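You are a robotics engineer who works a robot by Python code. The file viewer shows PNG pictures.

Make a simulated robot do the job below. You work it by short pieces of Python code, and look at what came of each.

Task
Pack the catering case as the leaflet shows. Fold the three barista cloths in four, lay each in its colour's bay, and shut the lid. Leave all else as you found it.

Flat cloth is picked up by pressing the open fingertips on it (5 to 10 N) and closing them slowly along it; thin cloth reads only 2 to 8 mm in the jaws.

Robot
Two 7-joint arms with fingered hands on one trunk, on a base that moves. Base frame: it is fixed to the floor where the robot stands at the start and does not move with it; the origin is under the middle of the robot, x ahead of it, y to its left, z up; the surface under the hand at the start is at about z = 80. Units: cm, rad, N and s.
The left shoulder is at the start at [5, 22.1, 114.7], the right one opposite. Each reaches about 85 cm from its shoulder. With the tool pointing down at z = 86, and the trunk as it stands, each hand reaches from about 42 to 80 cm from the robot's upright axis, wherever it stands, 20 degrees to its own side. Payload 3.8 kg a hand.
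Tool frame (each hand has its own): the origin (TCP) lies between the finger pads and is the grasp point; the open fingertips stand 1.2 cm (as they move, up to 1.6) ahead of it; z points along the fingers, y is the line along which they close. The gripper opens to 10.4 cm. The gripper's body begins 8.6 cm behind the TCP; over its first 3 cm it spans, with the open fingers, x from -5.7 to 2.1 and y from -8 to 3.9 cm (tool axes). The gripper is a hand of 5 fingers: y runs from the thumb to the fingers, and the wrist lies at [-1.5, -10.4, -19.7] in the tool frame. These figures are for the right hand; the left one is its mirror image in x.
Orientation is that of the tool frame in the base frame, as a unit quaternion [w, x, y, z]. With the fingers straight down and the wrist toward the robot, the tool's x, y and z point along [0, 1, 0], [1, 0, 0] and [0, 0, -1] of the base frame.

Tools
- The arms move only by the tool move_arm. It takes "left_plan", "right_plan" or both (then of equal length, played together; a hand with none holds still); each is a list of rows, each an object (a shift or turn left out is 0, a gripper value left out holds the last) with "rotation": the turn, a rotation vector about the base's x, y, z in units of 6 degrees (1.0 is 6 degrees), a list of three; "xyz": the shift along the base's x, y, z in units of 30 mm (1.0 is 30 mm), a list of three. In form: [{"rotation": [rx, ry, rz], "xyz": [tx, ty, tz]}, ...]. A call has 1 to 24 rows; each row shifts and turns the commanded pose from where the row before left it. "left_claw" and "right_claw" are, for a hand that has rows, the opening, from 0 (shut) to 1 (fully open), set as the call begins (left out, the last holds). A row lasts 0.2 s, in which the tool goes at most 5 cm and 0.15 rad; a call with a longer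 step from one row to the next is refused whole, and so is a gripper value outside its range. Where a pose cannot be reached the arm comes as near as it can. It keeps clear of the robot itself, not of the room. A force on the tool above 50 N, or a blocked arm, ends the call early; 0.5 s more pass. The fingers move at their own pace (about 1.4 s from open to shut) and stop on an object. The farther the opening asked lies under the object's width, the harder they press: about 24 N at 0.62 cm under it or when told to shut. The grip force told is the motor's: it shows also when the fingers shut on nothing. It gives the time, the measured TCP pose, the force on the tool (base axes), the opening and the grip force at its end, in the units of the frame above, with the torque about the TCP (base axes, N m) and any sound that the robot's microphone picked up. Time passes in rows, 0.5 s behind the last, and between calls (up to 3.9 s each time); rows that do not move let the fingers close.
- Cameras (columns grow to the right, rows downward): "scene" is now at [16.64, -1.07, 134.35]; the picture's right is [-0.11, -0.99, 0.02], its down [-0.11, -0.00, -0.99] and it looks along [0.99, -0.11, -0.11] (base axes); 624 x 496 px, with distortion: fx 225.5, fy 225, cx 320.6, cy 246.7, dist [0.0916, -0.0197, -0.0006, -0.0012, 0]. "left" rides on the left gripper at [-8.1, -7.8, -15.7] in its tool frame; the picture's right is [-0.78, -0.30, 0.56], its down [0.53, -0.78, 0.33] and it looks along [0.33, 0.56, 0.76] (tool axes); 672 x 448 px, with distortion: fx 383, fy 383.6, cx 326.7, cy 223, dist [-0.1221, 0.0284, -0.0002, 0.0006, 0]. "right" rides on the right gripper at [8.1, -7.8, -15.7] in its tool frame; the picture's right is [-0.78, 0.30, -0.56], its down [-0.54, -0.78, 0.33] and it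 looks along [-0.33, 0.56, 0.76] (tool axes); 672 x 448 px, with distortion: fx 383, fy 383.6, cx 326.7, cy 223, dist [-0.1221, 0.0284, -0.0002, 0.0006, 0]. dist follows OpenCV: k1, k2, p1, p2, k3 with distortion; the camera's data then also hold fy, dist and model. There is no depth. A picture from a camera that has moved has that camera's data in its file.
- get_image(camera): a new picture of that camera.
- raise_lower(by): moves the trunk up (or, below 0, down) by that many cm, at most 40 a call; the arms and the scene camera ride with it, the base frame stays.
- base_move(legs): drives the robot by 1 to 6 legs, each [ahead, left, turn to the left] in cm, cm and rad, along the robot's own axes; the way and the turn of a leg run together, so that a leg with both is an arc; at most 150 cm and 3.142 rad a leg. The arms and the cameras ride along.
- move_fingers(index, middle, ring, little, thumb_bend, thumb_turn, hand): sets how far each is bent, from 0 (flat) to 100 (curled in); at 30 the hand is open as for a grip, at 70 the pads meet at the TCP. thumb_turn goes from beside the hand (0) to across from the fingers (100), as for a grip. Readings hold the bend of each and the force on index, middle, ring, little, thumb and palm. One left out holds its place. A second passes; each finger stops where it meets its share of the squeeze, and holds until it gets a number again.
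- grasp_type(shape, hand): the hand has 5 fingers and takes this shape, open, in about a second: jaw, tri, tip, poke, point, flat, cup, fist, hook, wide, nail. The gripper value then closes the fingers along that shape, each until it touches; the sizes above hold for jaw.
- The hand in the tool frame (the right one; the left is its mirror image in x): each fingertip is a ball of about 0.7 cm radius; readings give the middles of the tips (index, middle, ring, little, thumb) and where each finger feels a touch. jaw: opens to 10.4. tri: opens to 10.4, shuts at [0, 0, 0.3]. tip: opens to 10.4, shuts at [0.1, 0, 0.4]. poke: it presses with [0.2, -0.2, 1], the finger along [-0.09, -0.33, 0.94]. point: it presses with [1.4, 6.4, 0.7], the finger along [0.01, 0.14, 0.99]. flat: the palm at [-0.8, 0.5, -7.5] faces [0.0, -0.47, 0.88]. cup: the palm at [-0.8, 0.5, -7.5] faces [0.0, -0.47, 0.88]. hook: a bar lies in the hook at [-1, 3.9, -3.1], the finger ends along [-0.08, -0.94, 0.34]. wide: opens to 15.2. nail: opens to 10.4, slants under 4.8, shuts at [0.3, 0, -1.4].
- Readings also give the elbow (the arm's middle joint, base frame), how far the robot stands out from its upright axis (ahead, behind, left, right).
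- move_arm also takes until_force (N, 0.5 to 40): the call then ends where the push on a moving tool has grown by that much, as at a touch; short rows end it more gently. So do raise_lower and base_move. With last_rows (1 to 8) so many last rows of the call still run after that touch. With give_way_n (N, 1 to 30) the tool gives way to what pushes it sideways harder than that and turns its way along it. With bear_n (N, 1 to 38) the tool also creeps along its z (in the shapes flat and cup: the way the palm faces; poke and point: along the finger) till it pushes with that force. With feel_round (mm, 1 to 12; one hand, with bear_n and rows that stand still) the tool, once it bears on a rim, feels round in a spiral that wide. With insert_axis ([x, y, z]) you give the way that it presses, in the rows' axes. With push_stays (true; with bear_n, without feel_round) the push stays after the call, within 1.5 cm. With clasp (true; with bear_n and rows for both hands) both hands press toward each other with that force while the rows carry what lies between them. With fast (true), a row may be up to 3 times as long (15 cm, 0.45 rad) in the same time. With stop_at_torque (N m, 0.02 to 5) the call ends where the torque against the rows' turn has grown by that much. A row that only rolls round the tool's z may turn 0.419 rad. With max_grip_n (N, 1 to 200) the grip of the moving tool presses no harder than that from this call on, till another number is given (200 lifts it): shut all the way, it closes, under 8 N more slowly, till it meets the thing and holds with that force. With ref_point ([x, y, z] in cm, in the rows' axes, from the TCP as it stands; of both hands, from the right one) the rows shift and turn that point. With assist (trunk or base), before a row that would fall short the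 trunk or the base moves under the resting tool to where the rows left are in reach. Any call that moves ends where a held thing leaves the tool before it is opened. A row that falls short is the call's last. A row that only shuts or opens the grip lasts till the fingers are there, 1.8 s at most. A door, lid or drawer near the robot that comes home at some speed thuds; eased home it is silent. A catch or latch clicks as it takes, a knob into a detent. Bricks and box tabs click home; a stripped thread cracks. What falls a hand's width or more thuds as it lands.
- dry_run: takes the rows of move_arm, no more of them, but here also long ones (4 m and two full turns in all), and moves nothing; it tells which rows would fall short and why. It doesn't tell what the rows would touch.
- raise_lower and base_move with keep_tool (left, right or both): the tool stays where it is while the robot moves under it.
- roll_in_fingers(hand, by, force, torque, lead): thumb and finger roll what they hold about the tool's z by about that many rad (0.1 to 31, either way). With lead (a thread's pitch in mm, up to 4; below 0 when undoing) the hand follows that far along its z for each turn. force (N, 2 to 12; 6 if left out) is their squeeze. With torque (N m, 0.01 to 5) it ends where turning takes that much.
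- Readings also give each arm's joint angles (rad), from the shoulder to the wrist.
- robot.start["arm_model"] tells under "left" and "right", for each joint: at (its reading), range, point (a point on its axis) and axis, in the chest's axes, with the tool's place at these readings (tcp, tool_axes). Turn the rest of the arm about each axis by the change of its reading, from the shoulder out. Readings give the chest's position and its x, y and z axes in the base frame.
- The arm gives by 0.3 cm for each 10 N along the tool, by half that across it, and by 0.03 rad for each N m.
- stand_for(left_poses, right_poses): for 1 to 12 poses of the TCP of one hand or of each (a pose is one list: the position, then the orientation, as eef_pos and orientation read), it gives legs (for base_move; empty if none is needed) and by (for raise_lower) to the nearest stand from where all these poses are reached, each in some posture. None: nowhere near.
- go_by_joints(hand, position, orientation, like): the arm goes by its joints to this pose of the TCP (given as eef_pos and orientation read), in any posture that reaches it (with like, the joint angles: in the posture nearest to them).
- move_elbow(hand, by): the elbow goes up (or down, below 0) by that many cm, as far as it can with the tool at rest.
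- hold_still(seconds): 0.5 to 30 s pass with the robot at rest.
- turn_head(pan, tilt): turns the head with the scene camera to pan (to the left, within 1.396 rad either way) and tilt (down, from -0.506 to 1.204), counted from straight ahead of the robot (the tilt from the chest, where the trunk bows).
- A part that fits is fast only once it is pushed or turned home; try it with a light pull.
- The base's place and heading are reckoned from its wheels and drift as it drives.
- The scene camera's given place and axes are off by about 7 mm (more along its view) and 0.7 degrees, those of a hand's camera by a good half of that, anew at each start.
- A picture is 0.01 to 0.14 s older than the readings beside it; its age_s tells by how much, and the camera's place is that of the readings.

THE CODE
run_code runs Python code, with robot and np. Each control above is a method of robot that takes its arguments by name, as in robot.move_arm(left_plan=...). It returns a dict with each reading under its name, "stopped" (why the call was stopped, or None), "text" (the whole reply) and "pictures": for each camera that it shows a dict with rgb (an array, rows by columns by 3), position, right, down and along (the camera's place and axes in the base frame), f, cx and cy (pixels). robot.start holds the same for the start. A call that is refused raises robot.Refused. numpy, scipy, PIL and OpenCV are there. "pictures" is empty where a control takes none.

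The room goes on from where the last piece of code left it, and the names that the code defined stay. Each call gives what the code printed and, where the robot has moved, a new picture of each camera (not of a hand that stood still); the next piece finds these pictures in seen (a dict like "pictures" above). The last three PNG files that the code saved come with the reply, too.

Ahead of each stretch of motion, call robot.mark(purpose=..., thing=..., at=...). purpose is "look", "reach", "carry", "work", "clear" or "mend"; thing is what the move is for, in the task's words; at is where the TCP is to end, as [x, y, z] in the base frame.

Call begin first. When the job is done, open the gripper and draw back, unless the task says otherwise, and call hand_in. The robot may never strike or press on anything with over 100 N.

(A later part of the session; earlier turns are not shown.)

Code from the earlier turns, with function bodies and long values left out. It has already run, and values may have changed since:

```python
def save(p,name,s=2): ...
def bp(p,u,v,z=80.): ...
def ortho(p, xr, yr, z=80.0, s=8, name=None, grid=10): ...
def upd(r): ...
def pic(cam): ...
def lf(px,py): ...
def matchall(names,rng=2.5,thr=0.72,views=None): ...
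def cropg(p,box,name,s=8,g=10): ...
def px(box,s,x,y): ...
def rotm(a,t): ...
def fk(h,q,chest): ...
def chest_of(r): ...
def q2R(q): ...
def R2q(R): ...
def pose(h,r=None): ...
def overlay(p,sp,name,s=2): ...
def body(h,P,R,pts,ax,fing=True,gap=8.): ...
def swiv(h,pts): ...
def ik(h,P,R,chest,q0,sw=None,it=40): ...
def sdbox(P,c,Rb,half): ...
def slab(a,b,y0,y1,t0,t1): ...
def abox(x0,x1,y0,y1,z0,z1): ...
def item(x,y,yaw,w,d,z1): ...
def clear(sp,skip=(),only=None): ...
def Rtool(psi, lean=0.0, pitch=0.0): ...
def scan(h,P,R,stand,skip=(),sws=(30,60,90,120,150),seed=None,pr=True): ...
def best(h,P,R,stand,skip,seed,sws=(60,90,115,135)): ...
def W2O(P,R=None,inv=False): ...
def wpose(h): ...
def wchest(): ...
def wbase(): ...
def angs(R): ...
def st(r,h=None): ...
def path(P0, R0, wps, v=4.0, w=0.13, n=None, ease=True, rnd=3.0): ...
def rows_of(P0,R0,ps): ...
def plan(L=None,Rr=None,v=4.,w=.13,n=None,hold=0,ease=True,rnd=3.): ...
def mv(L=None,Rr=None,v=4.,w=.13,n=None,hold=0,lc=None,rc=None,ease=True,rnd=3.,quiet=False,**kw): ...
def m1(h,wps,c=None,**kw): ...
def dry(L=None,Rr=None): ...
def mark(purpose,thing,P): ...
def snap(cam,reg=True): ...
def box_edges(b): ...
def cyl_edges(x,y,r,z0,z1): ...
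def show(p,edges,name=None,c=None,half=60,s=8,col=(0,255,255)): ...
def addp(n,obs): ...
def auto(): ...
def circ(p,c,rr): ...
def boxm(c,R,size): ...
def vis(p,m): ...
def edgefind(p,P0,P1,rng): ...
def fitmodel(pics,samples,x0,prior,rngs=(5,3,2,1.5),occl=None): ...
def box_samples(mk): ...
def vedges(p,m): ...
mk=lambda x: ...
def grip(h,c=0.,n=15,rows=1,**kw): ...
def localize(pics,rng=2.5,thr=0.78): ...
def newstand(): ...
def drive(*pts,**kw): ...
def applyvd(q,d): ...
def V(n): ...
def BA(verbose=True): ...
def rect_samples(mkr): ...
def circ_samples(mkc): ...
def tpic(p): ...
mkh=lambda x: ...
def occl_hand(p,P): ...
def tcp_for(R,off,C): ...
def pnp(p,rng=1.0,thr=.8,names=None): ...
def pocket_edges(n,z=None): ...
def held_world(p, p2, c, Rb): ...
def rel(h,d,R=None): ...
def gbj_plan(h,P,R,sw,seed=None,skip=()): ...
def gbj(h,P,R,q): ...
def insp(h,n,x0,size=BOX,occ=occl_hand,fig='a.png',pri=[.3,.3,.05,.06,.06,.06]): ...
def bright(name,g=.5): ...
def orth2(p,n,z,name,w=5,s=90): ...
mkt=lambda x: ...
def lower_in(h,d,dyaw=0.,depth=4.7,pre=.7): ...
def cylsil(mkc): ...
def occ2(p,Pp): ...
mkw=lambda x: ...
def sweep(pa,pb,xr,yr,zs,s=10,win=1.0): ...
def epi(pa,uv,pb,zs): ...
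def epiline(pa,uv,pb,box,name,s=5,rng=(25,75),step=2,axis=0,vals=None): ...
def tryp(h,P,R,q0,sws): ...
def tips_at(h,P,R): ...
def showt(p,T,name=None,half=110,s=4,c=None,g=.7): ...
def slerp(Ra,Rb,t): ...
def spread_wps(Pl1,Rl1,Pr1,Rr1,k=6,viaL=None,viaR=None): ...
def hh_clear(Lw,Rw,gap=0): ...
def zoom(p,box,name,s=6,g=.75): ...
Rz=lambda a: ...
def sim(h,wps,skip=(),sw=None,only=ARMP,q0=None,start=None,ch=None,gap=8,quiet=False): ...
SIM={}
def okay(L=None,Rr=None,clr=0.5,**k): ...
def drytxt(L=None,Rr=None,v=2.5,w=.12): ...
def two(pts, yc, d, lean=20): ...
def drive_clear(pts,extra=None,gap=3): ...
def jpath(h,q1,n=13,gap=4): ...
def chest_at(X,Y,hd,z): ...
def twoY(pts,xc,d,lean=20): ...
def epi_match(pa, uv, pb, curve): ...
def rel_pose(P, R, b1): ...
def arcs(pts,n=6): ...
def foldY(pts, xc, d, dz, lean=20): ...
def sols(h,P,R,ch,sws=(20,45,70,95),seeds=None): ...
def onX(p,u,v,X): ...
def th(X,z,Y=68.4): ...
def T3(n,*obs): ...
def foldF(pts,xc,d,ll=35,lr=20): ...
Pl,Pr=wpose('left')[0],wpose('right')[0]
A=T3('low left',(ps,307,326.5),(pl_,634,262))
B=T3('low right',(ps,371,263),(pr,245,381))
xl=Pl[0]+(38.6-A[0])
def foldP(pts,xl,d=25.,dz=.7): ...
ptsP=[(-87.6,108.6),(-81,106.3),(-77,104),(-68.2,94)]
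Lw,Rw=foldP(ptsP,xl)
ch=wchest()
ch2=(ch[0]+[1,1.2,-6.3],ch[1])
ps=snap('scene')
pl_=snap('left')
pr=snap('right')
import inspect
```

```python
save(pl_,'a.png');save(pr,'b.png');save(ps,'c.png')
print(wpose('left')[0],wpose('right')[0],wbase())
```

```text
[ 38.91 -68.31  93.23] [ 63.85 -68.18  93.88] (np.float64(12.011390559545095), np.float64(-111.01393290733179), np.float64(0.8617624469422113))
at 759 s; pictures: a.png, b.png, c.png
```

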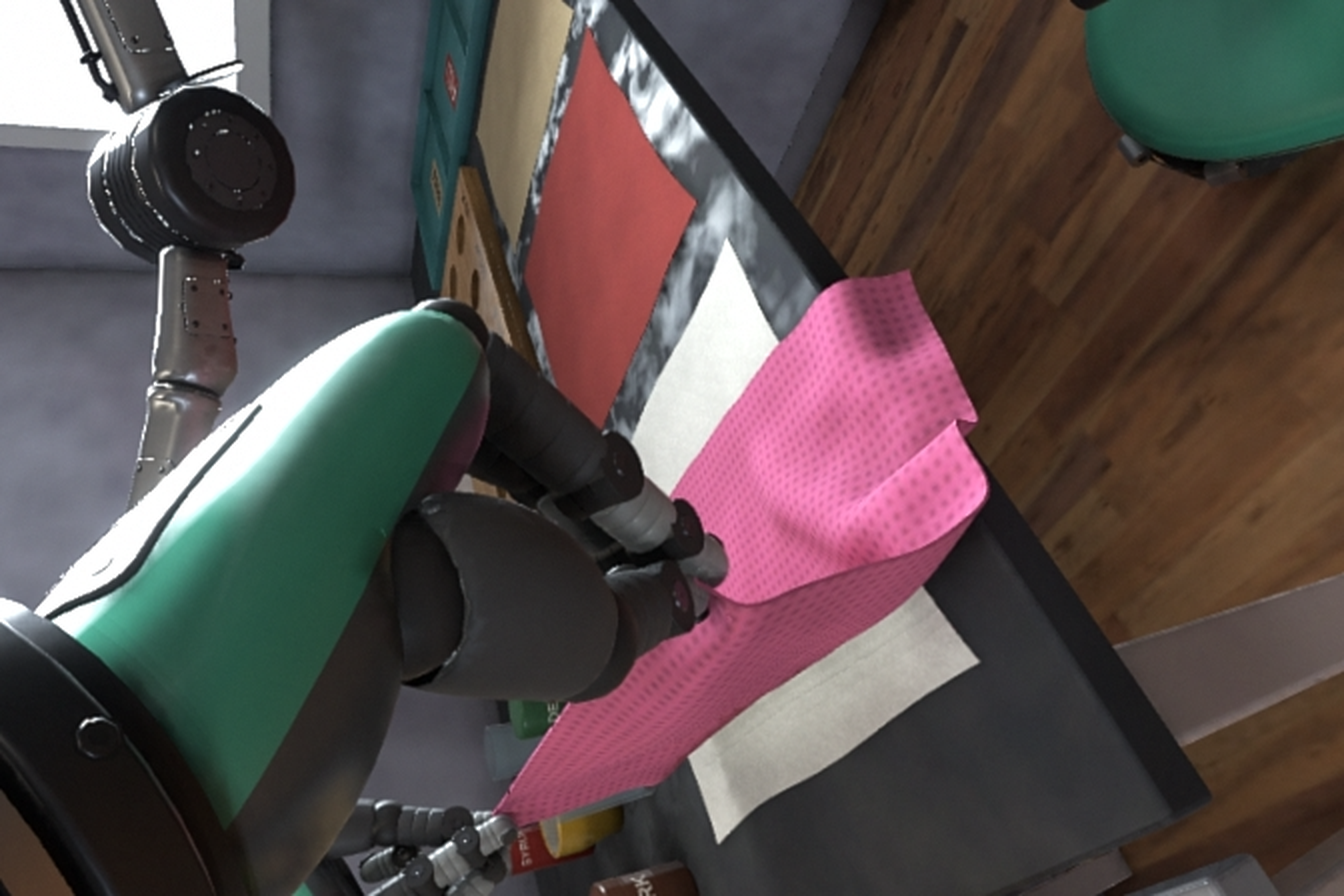

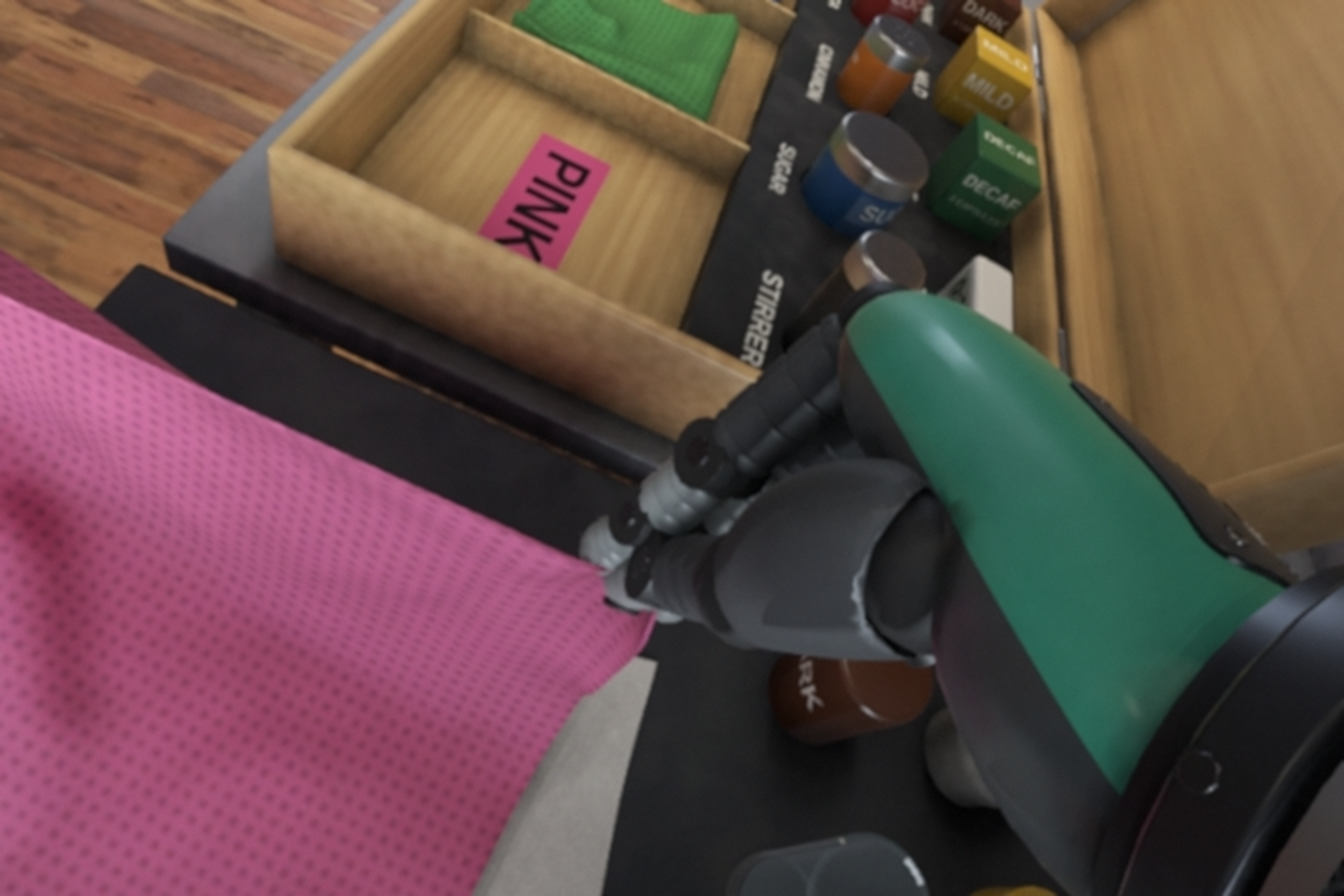

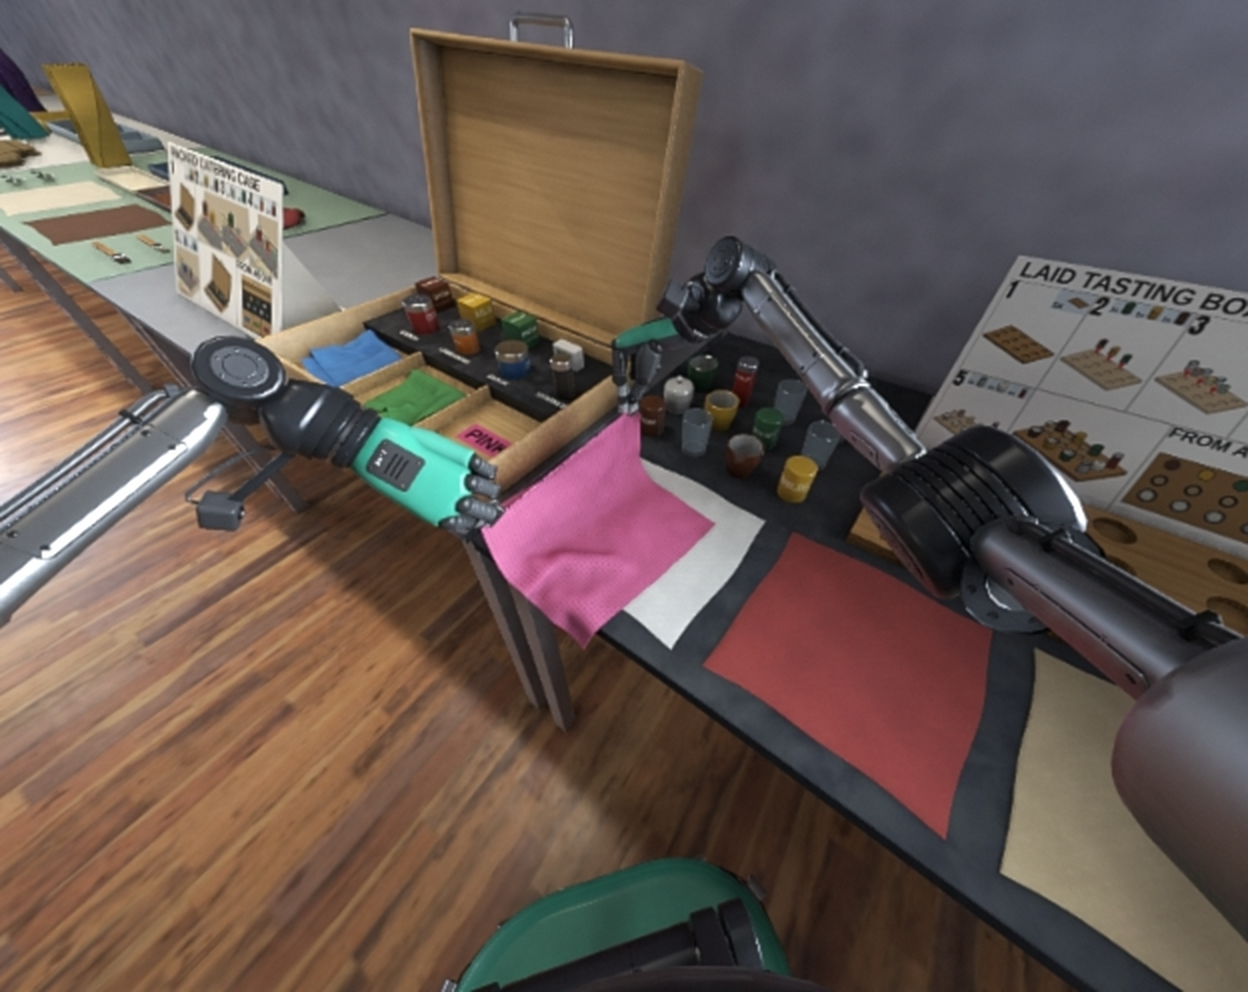

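```python
zoom(ps,(230,240,330,335),'a.png',10)
zoom(pl_,(340,115,520,320),'b.png',5)
```

```text
at 759 s; pictures: a.png, b.png
```

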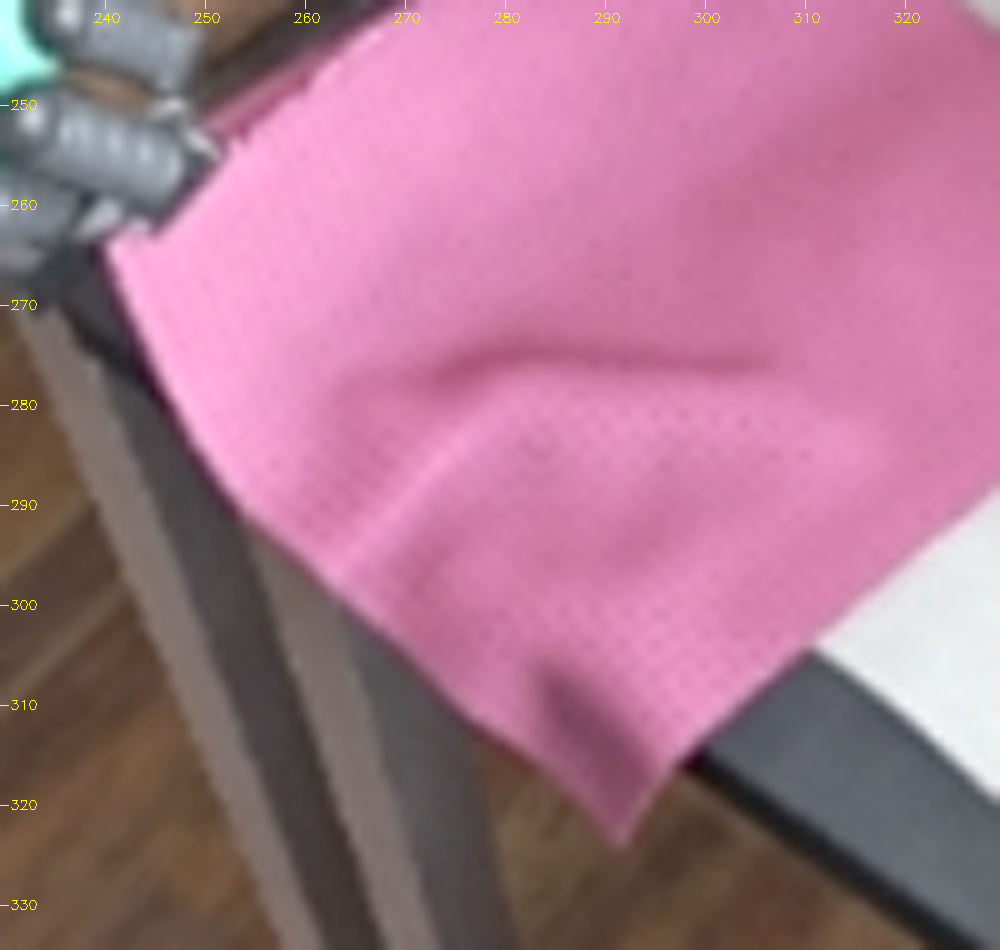

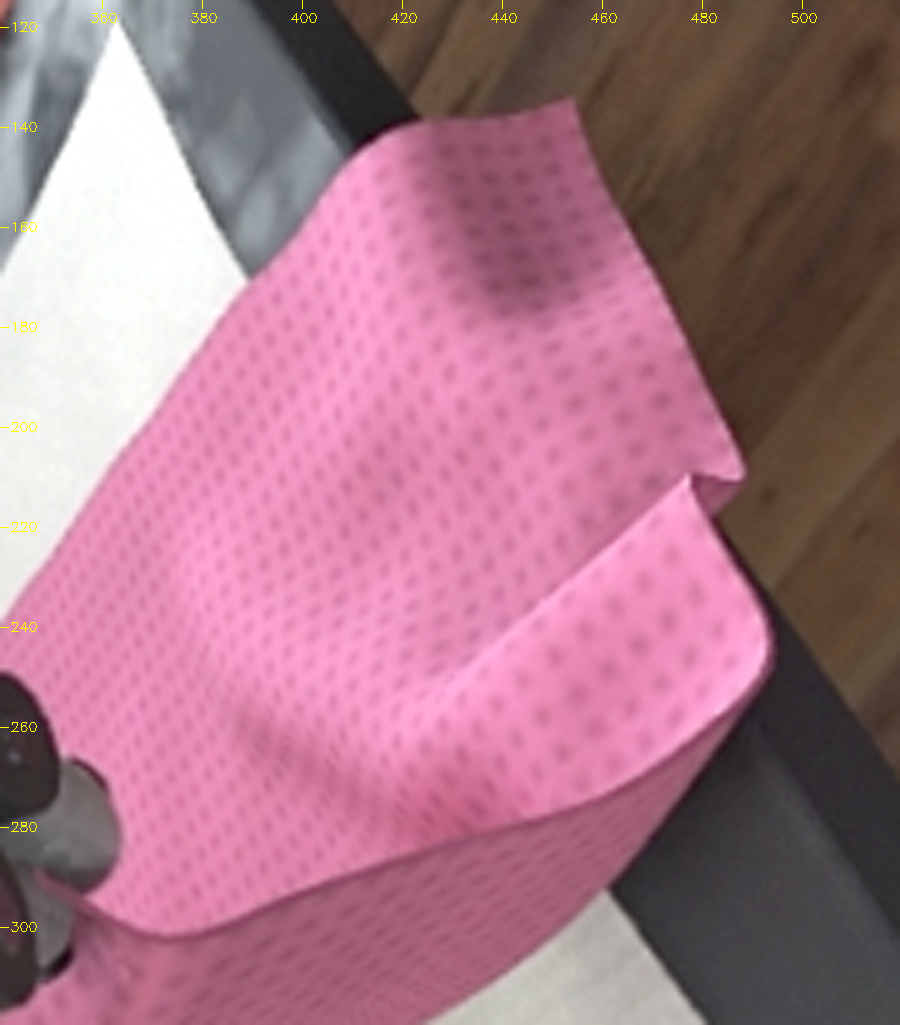

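```python
T3('nearcorner',(ps,291.5,324.5),(pl_,454,134))
T3('ridge',(ps,263,298),(pl_,477.5,209.5))
for uv in [(470,169),(488,209.5),(493,245),(460,274),(420,287),(375,302)]:
    print(uv, onX(pl_,*uv,38.8))
print(bp(ps,357,262,80.3))
```

```text
nearcorner [ 39.2 -82.3  77. ] [[-0.1, 0.3], [-0.6, 0.8]]
ridge [ 39.1 -73.3  80.8] [[-0.0, 0.1], [-0.2, 0.3]]
(470, 169) [ 38.8 -77.3  78.9]
(488, 209.5) [ 38.8 -73.1  80.1]
(493, 245) [ 38.8 -70.1  82. ]
(460, 274) [ 38.8 -68.4  86. ]
(420, 287) [ 38.8 -68.   89.1]
(375, 302) [ 38.8 -67.5  92. ]
[ 64.29 -86.22  80.3 ]
at 759 s; pictures: none, as the robot has not moved
```

```python
Pl,Rl=wpose('left');Pr,Rr_=wpose('right')
L=[(np.array([39.3,-65.4,92.7]),Rl)];R=[(np.array([64.15,-68.0,93.5]),Rr_)]
print(np.linalg.norm(L[0][0]-R[0][0]))
if okay(L,R):
    mark('work','pink cloth',L[0][0])
    mv(L=L,Rr=R,v=1.0,hold=2)
```

```text
24.998449951947027
sim left worst (15.1, 'hand', 'cF', array([ 39.3, -65.4,  92.7])) err 0.0 margin 0.55 min|q6| 1.44 q [ 1.01  0.59 -0.85  1.4   1.79 -1.46 -2.1 ] sw 57
sim right worst (6.0, 'hand', 'bottles', array([ 64.2, -68. ,  93.5])) err 0.01 margin 0.7 min|q6| 1.3 q [ 1.15  0.3  -0.53  0.86  1.13 -1.3  -0.43] sw 35
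t 761.0 stopped: None | base [  12.01 -111.01    0.86] chest [  11.8 -110.9  119.9]
  left [ 39.4  -65.42  92.62] [-90.2 -35.2  -0.3] F [ 1.9 -0.3 -0.4] gap 0.0 grip 20.5 ff [0.0, 0.1, 0.1, 0.0, 0.0, 0.1] 
     q [ 1.01  0.59 -0.84  1.39  1.79 -1.46 -2.1 ] sw 56 clr (15.1, 'hand', 'cF')
  right [ 64.25 -68.09  93.31] [ 90.1 -14.8   0.4] F [-1.4  0.7  0. ] gap 0.01 grip 19.5 ff [0.0, 0.0, 0.1, 0.0, 0.0, 0.0] 
     q [ 1.15  0.3  -0.53  0.85  1.13 -1.3  -0.44] sw 35 clr (5.8, 'hand', 'bottles')
  > left joints allow a turn about the tool's z of: [1.571, -1.396]
  > right joints allow a turn about the tool's z of: [1.745, -0.349]
  > stops so far: 1
at 761 s; pictures: scene, right, left
```

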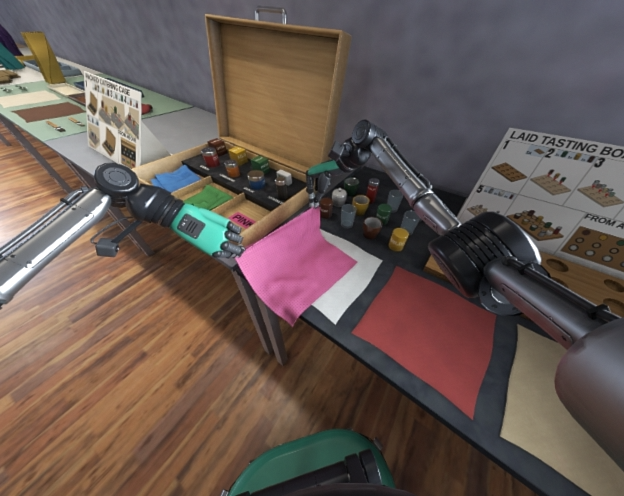

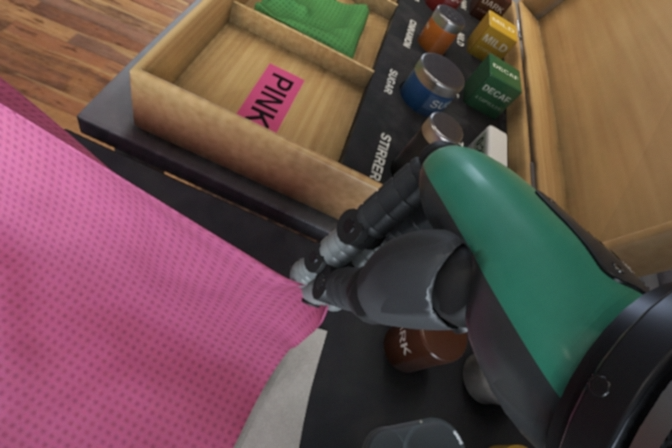

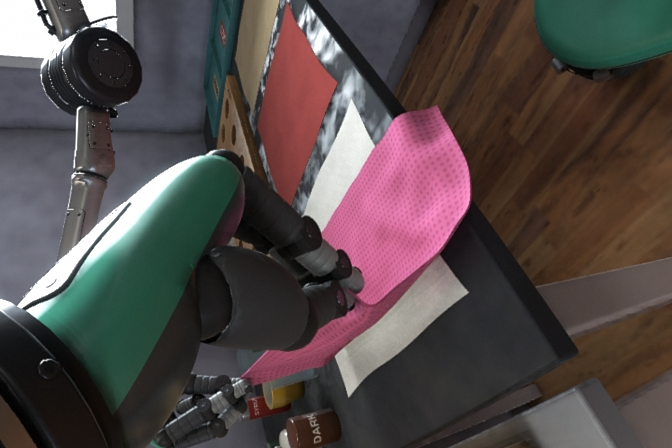

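```python
ps=snap('scene');pl_=snap('left');pr=snap('right')
ortho(ps,(30,80),(-100,-55),80.3,16,'o1.png',5)
save(pl_,'a.png')
```

```text
at 761 s; pictures: o1.png, a.png
```

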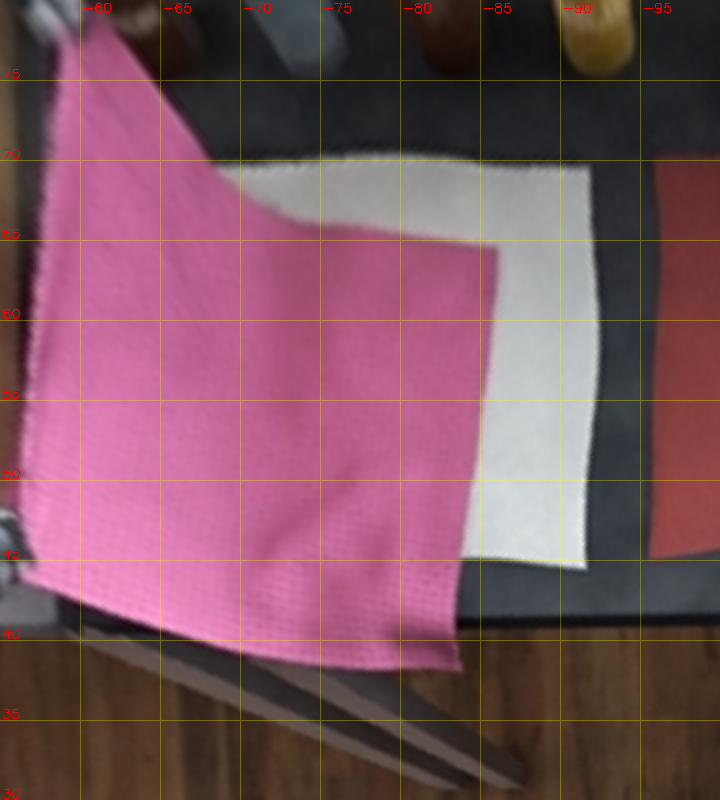

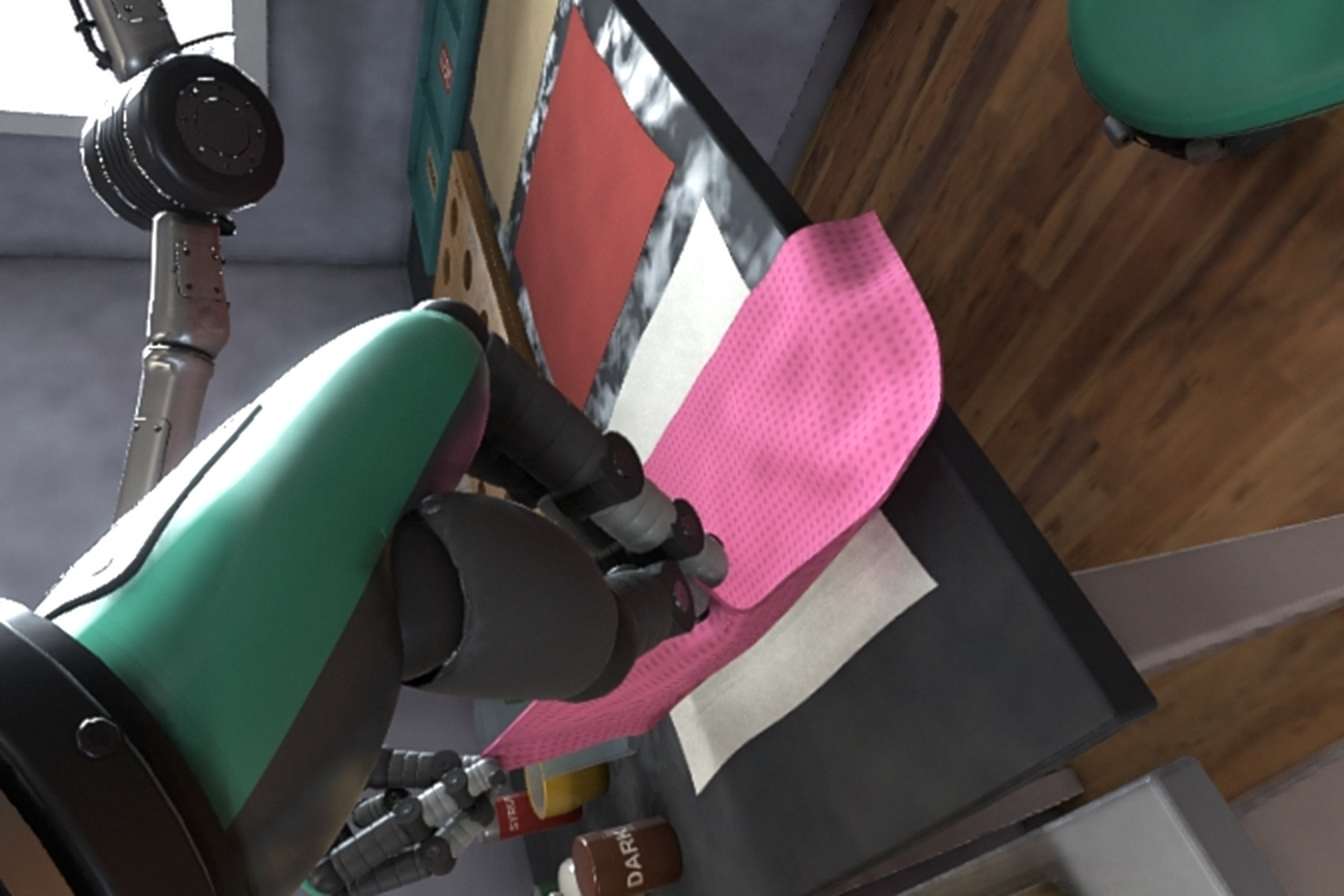

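```python
Rl=Rtool(-90,35);Rr_=Rtool(90,15)
def fp(o,z,xs=0.):
    return (np.array([39.05+xs,-83.0+o+.4,z-.35]),Rl),(np.array([63.85+xs,-85.95+o,z+.35]),Rr_)
W=[fp(12,92.6,.7),fp(7.7,89.8,.5),fp(3.6,85.2,.2)]
L=[w[0] for w in W];R=[w[1] for w in W]
print([round(np.linalg.norm(a[0]-b[0]),2) for a,b in W])
if okay(L,R):
    mark('work','pink cloth',L[-1][0])
    mv(L=L,Rr=R,v=1.5,hold=2)
```

```text
[np.float64(25.04), np.float64(25.04), np.float64(25.04)]
sim left worst (7.8, 'hand', 'table', array([ 39.2, -79. ,  84.9])) err 0.0 margin 0.58 min|q6| 1.17 q [ 0.76  0.61 -0.97  1.74  1.6  -1.17 -1.92] sw 57
sim right worst (2.5, 'hand', 'bottles', array([ 64. , -82.4,  85.6])) err 0.0 margin 0.65 min|q6| 1.28 q [ 0.64  0.64 -0.38  1.41  1.25 -1.28 -0.42] sw 44
t 764.3 stopped: None | base [  12.01 -111.01    0.86] chest [  11.8 -110.9  119.9]
  left [ 39.14 -79.05  85.03] [-90.2 -35.   -0.3] F [ 2.7  0.2 -0.3] gap 0.0 grip 20.1 ff [0.0, 0.0, 0.0, 0.0, 0.0, 0.0] 
     q [ 0.77  0.62 -0.98  1.75  1.61 -1.17 -1.92] sw 57 clr (8.0, 'hand', 'table')
  right [ 64.04 -82.38  85.54] [ 89.9 -14.9  -0.4] F [-2.9  1.2 -0.3] gap 0.01 grip 20.2 ff [0.0, 0.0, 0.0, 0.1, 0.1, 0.1] 
     q [ 0.64  0.64 -0.37  1.41  1.24 -1.28 -0.42] sw 44 clr (2.5, 'hand', 'bottles')
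  > left joints allow a turn about the tool's z of: [3.491, -2.094]
  > right joints allow a turn about the tool's z of: [2.967, -1.047]
  > stops so far: 1
at 764 s; pictures: scene, right, left
```

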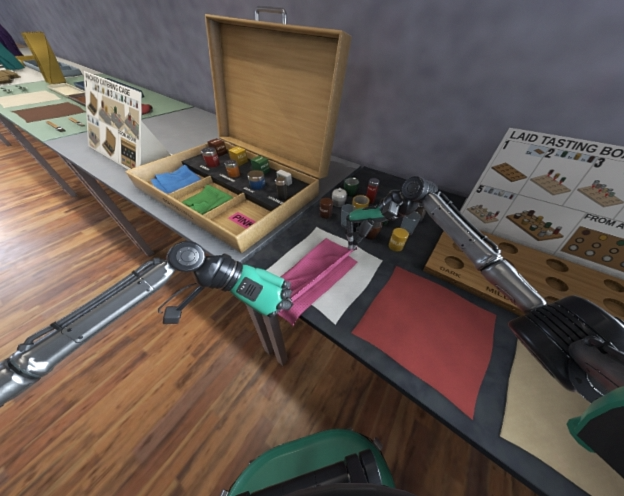

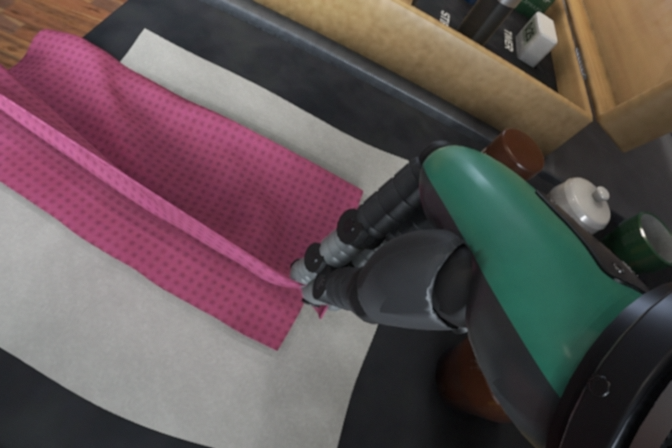

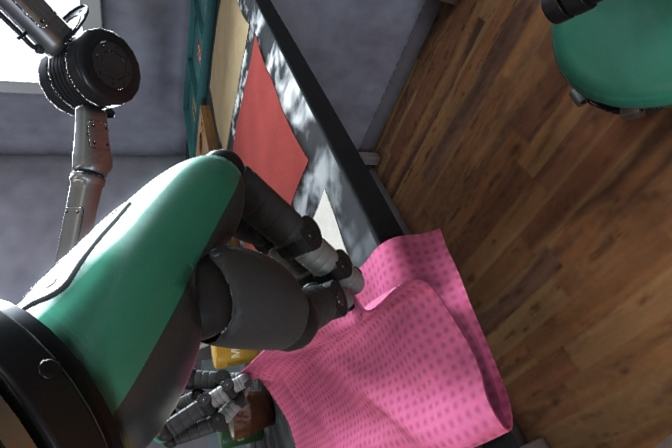

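```python
ps=snap('scene');pl_=snap('left');pr=snap('right')
ortho(pr,(35,75),(-95,-60),80.4,20,'o1.png',5)
ortho(ps,(35,75),(-95,-60),80.4,20,'o2.png',5)
save(pl_,'a.png')
```

```text
at 764 s; pictures: o1.png, o2.png, a.png
```

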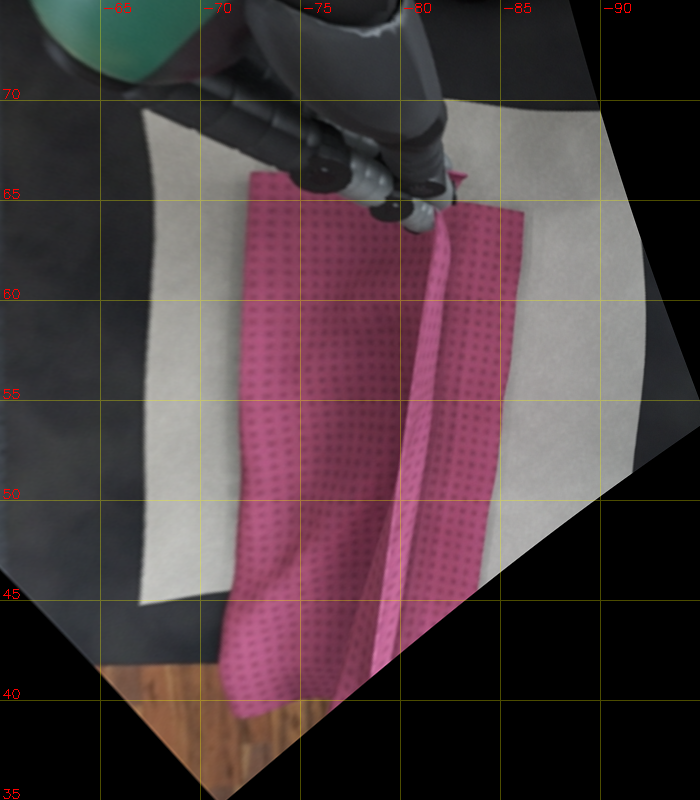

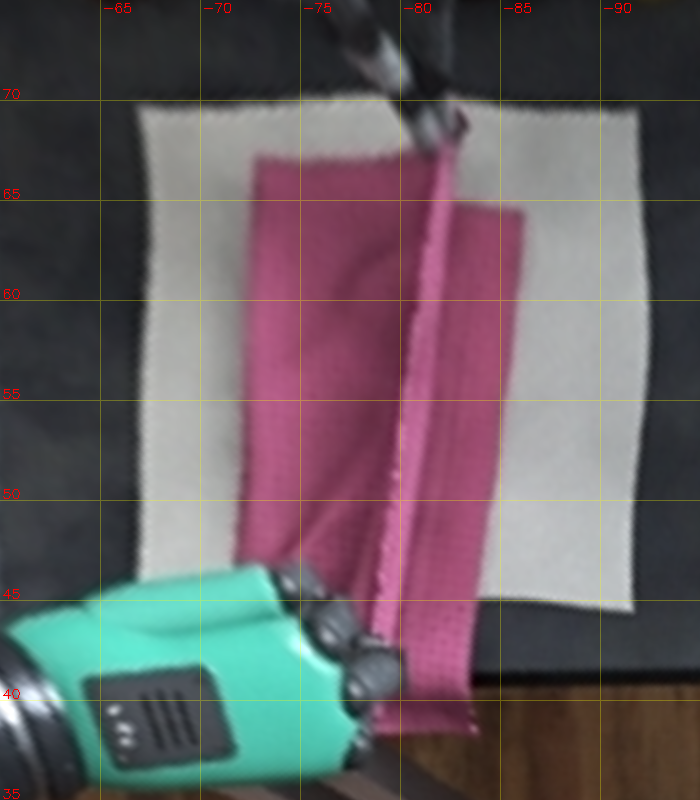

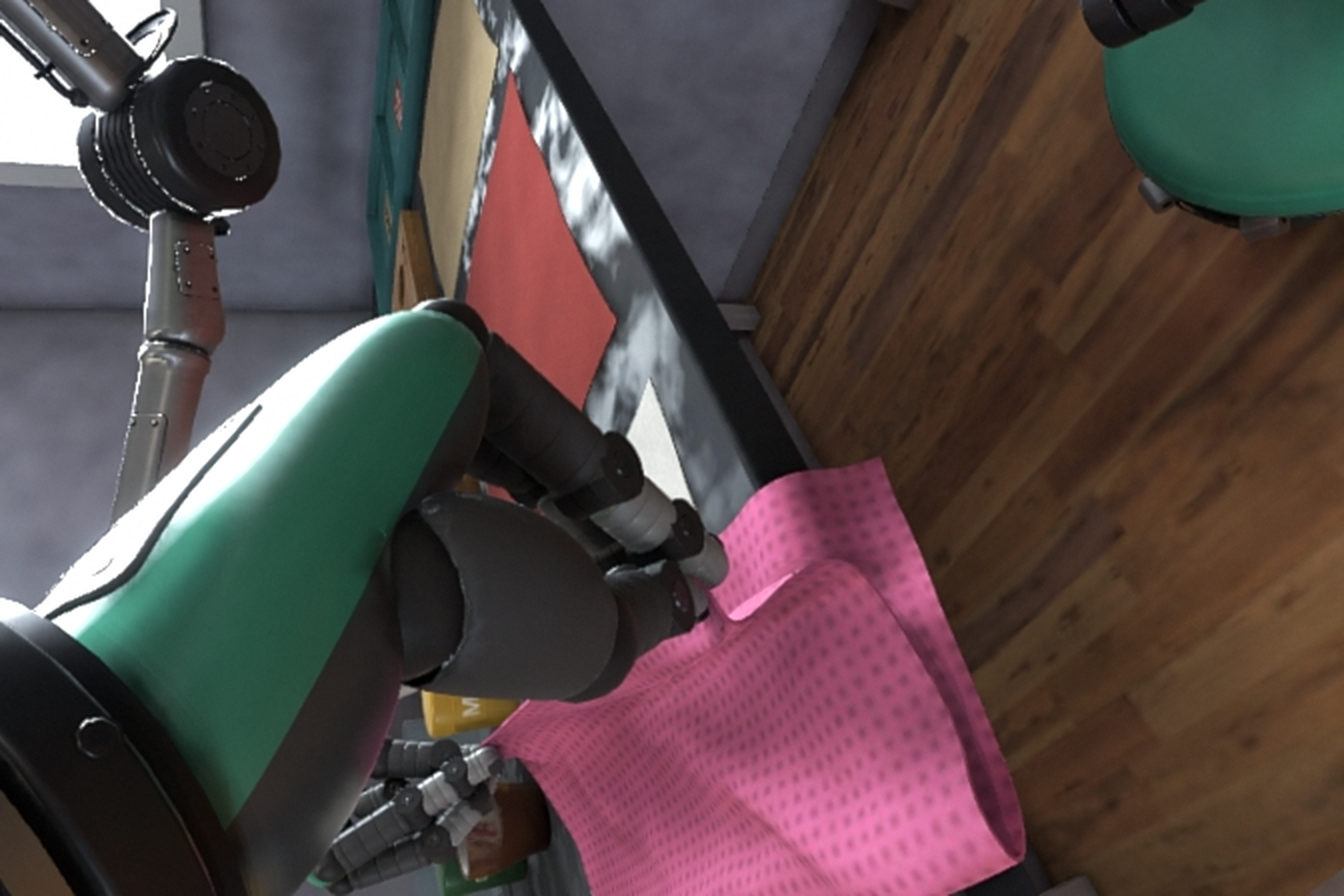

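```python
L=[(np.array([39.0,-80.8,83.2]),Rl),(np.array([38.95,-81.7,81.7]),Rl)]
R=[(np.array([63.7,-84.2,83.6]),Rr_),(np.array([63.55,-85.1,82.2]),Rr_)]
print([round(np.linalg.norm(a[0]-b[0]),2) for a,b in zip(L,R)])
if okay(L,R,clr=0.2):
    mark('work','pink cloth',L[-1][0])
    mv(L=L,Rr=R,v=1.0,hold=1)
```

```text
[np.float64(24.94), np.float64(24.84)]
sim left worst (4.8, 'hand', 'table', array([ 39. , -81.7,  81.7])) err 0.03 margin 0.75 min|q6| 1.1 q [ 0.71  0.6  -1.02  1.76  1.55 -1.1  -1.92] sw 56
sim right worst (2.3, 'hand', 'bottles', array([ 63.7, -84.3,  83.4])) err 0.02 margin 0.74 min|q6| 1.22 q [ 0.51  0.68 -0.34  1.46  1.27 -1.22 -0.47] sw 47
t 766.2 stopped: None | base [  12.01 -111.01    0.86] chest [  11.8 -110.9  119.9]
  left [ 38.94 -81.49  81.75] [-89.7 -34.8   0.1] F [2.  0.8 1. ] gap 0.0 grip 20.3 ff [0.0, 0.0, 0.0, 0.0, 0.0, 0.0] 
     q [ 0.72  0.61 -1.03  1.75  1.55 -1.09 -1.91] sw 57 clr (4.8, 'hand', 'table')
  right [ 63.58 -85.12  82.36] [ 90.2 -15.1  -0.1] F [-1.2  0.1 -0.2] gap 0.01 grip 19.3 ff [0.1, 0.1, 0.1, 0.0, 0.0, 0.1] 
     q [ 0.52  0.68 -0.34  1.45  1.27 -1.23 -0.48] sw 46 clr (2.2, 'hand', 'bottles')
  > left joints allow a turn about the tool's z of: [3.491, -2.094]
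  > right joints allow a turn about the tool's z of: [2.094, -1.222]
  > stops so far: 1
at 766 s; pictures: scene, right, left
```

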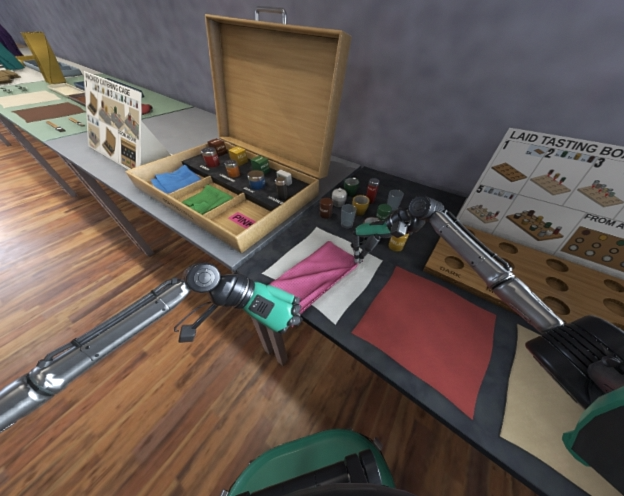

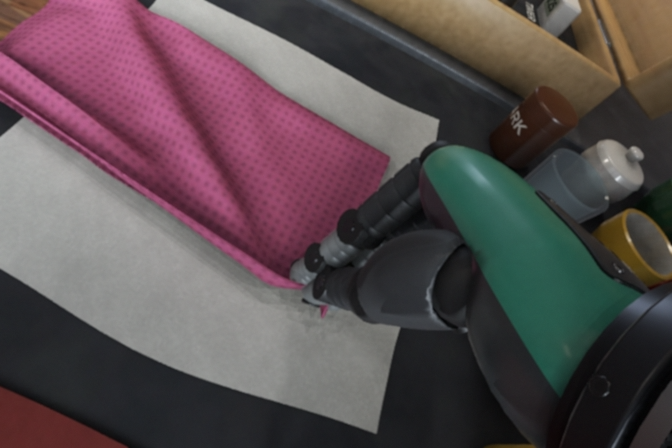

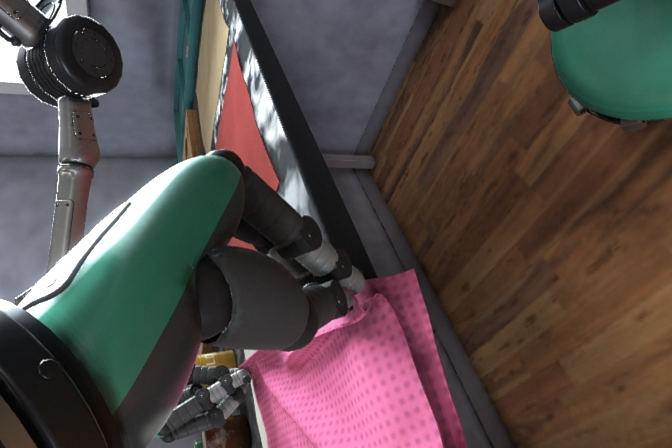

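```python
ps=snap('scene');pl_=snap('left');pr=snap('right')
ortho(pr,(35,75),(-95,-60),80.6,20,'o1.png',5)
ortho(ps,(35,75),(-95,-60),80.6,20,'o2.png',5)
save(pl_,'a.png')
```

```text
at 766 s; pictures: o1.png, o2.png, a.png
```

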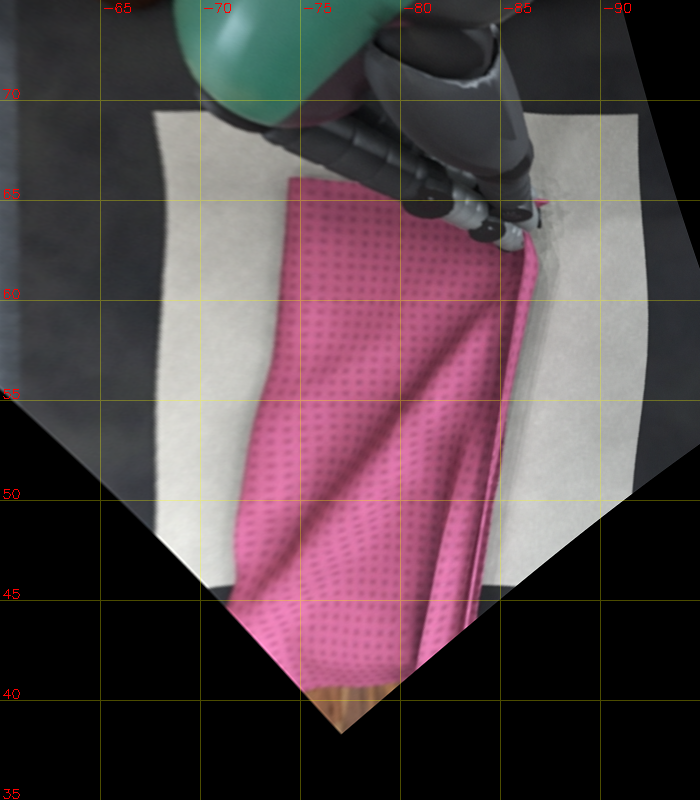

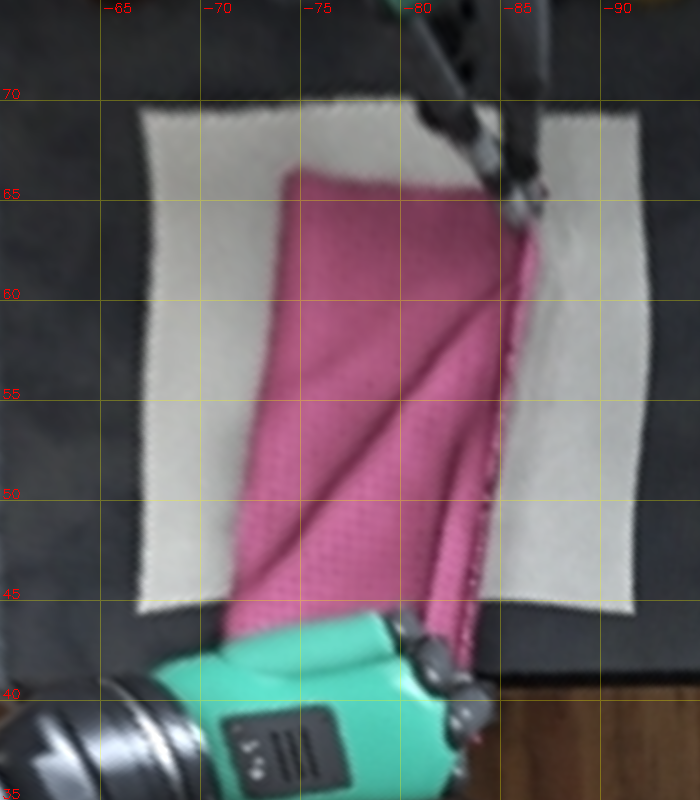

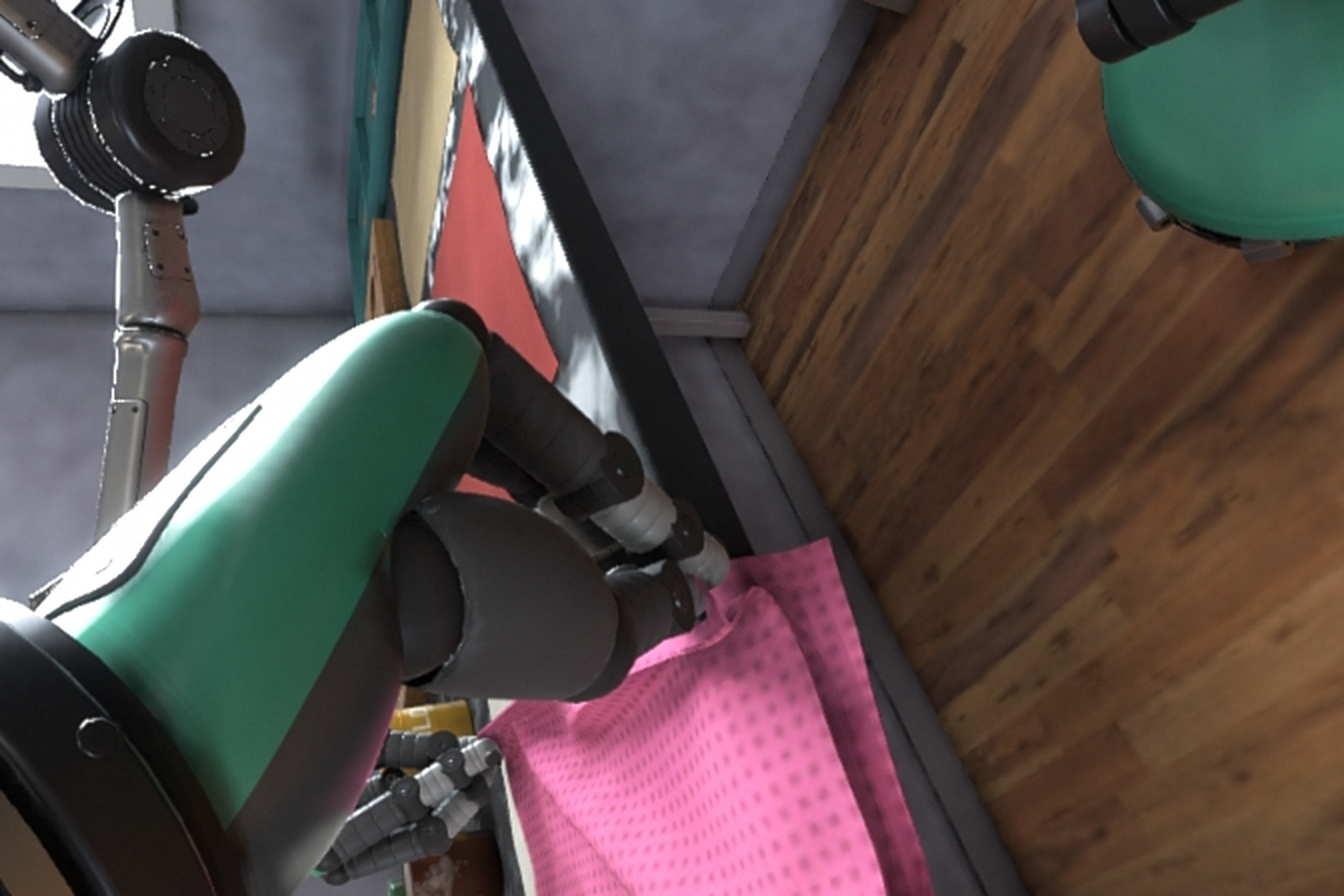

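```python
Pl,_=wpose('left');Pr,_=wpose('right')
mark('clear','pink cloth',Pr+[-1,0,9])
L=[(Pl+[-.3,0,.3],Rl)];R=[(Pr+[0,0,.3],Rr_)]
r=mv(L=L,Rr=R,n=3,lc=.30,rc=.30,quiet=True)
L=[(Pl+[-2.5,0,3],Rl),(Pl+[-7,1,11],Rl)];R=[(Pr+[0,0,4.5],Rr_),(Pr+[-2,-1,13],Rr_)]
if okay(L,R,clr=0.2):
    mv(L=L,Rr=R,v=2.5)
```

```text
sim left worst (6.8, 'hand', 'table', array([ 37.6, -81.6,  83.4])) err 0.0 margin 0.4 min|q6| 1.1 q [ 0.75  0.89 -0.87  2.11  1.72 -1.19 -1.76] sw 64
sim right worst (2.7, 'hand', 'bottles', array([ 63.7, -85.1,  84.5])) err 0.0 margin 0.57 min|q6| 1.26 q [ 0.6   0.79 -0.26  1.73  1.33 -1.43 -0.21] sw 47
t 769.4 stopped: None | base [  12.01 -111.01    0.86] chest [  11.8 -110.9  119.9]
  left [ 31.87 -80.21  92.71] [-90.  -35.1  -0.3] F [ 0.7  0.5 -0.2] gap 3.13 grip 0.1 ff [0.0, 0.0, 0.0, 0.0, 0.0, 0.0] 
     q [ 0.74  0.89 -0.85  2.11  1.72 -1.2  -1.76] sw 64 clr (17.8, 'hand', 'table')
  right [ 61.47 -86.09  95.31] [ 90.2 -15.   -0.1] F [ 0.3 -0.1  0.5] gap 3.31 grip 0.0 ff [0.1, 0.1, 0.0, 0.1, 0.0, 0.1] 
     q [ 0.61  0.8  -0.28  1.72  1.35 -1.42 -0.21] sw 48 clr (9.1, 'hand', 'bottles')
  > left joints allow a turn about the tool's z of: [3.142, -1.047]
  > right joints allow a turn about the tool's z of: [3.491, -1.745]
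  > stops so far: 1
at 769 s; pictures: scene, right, left
```

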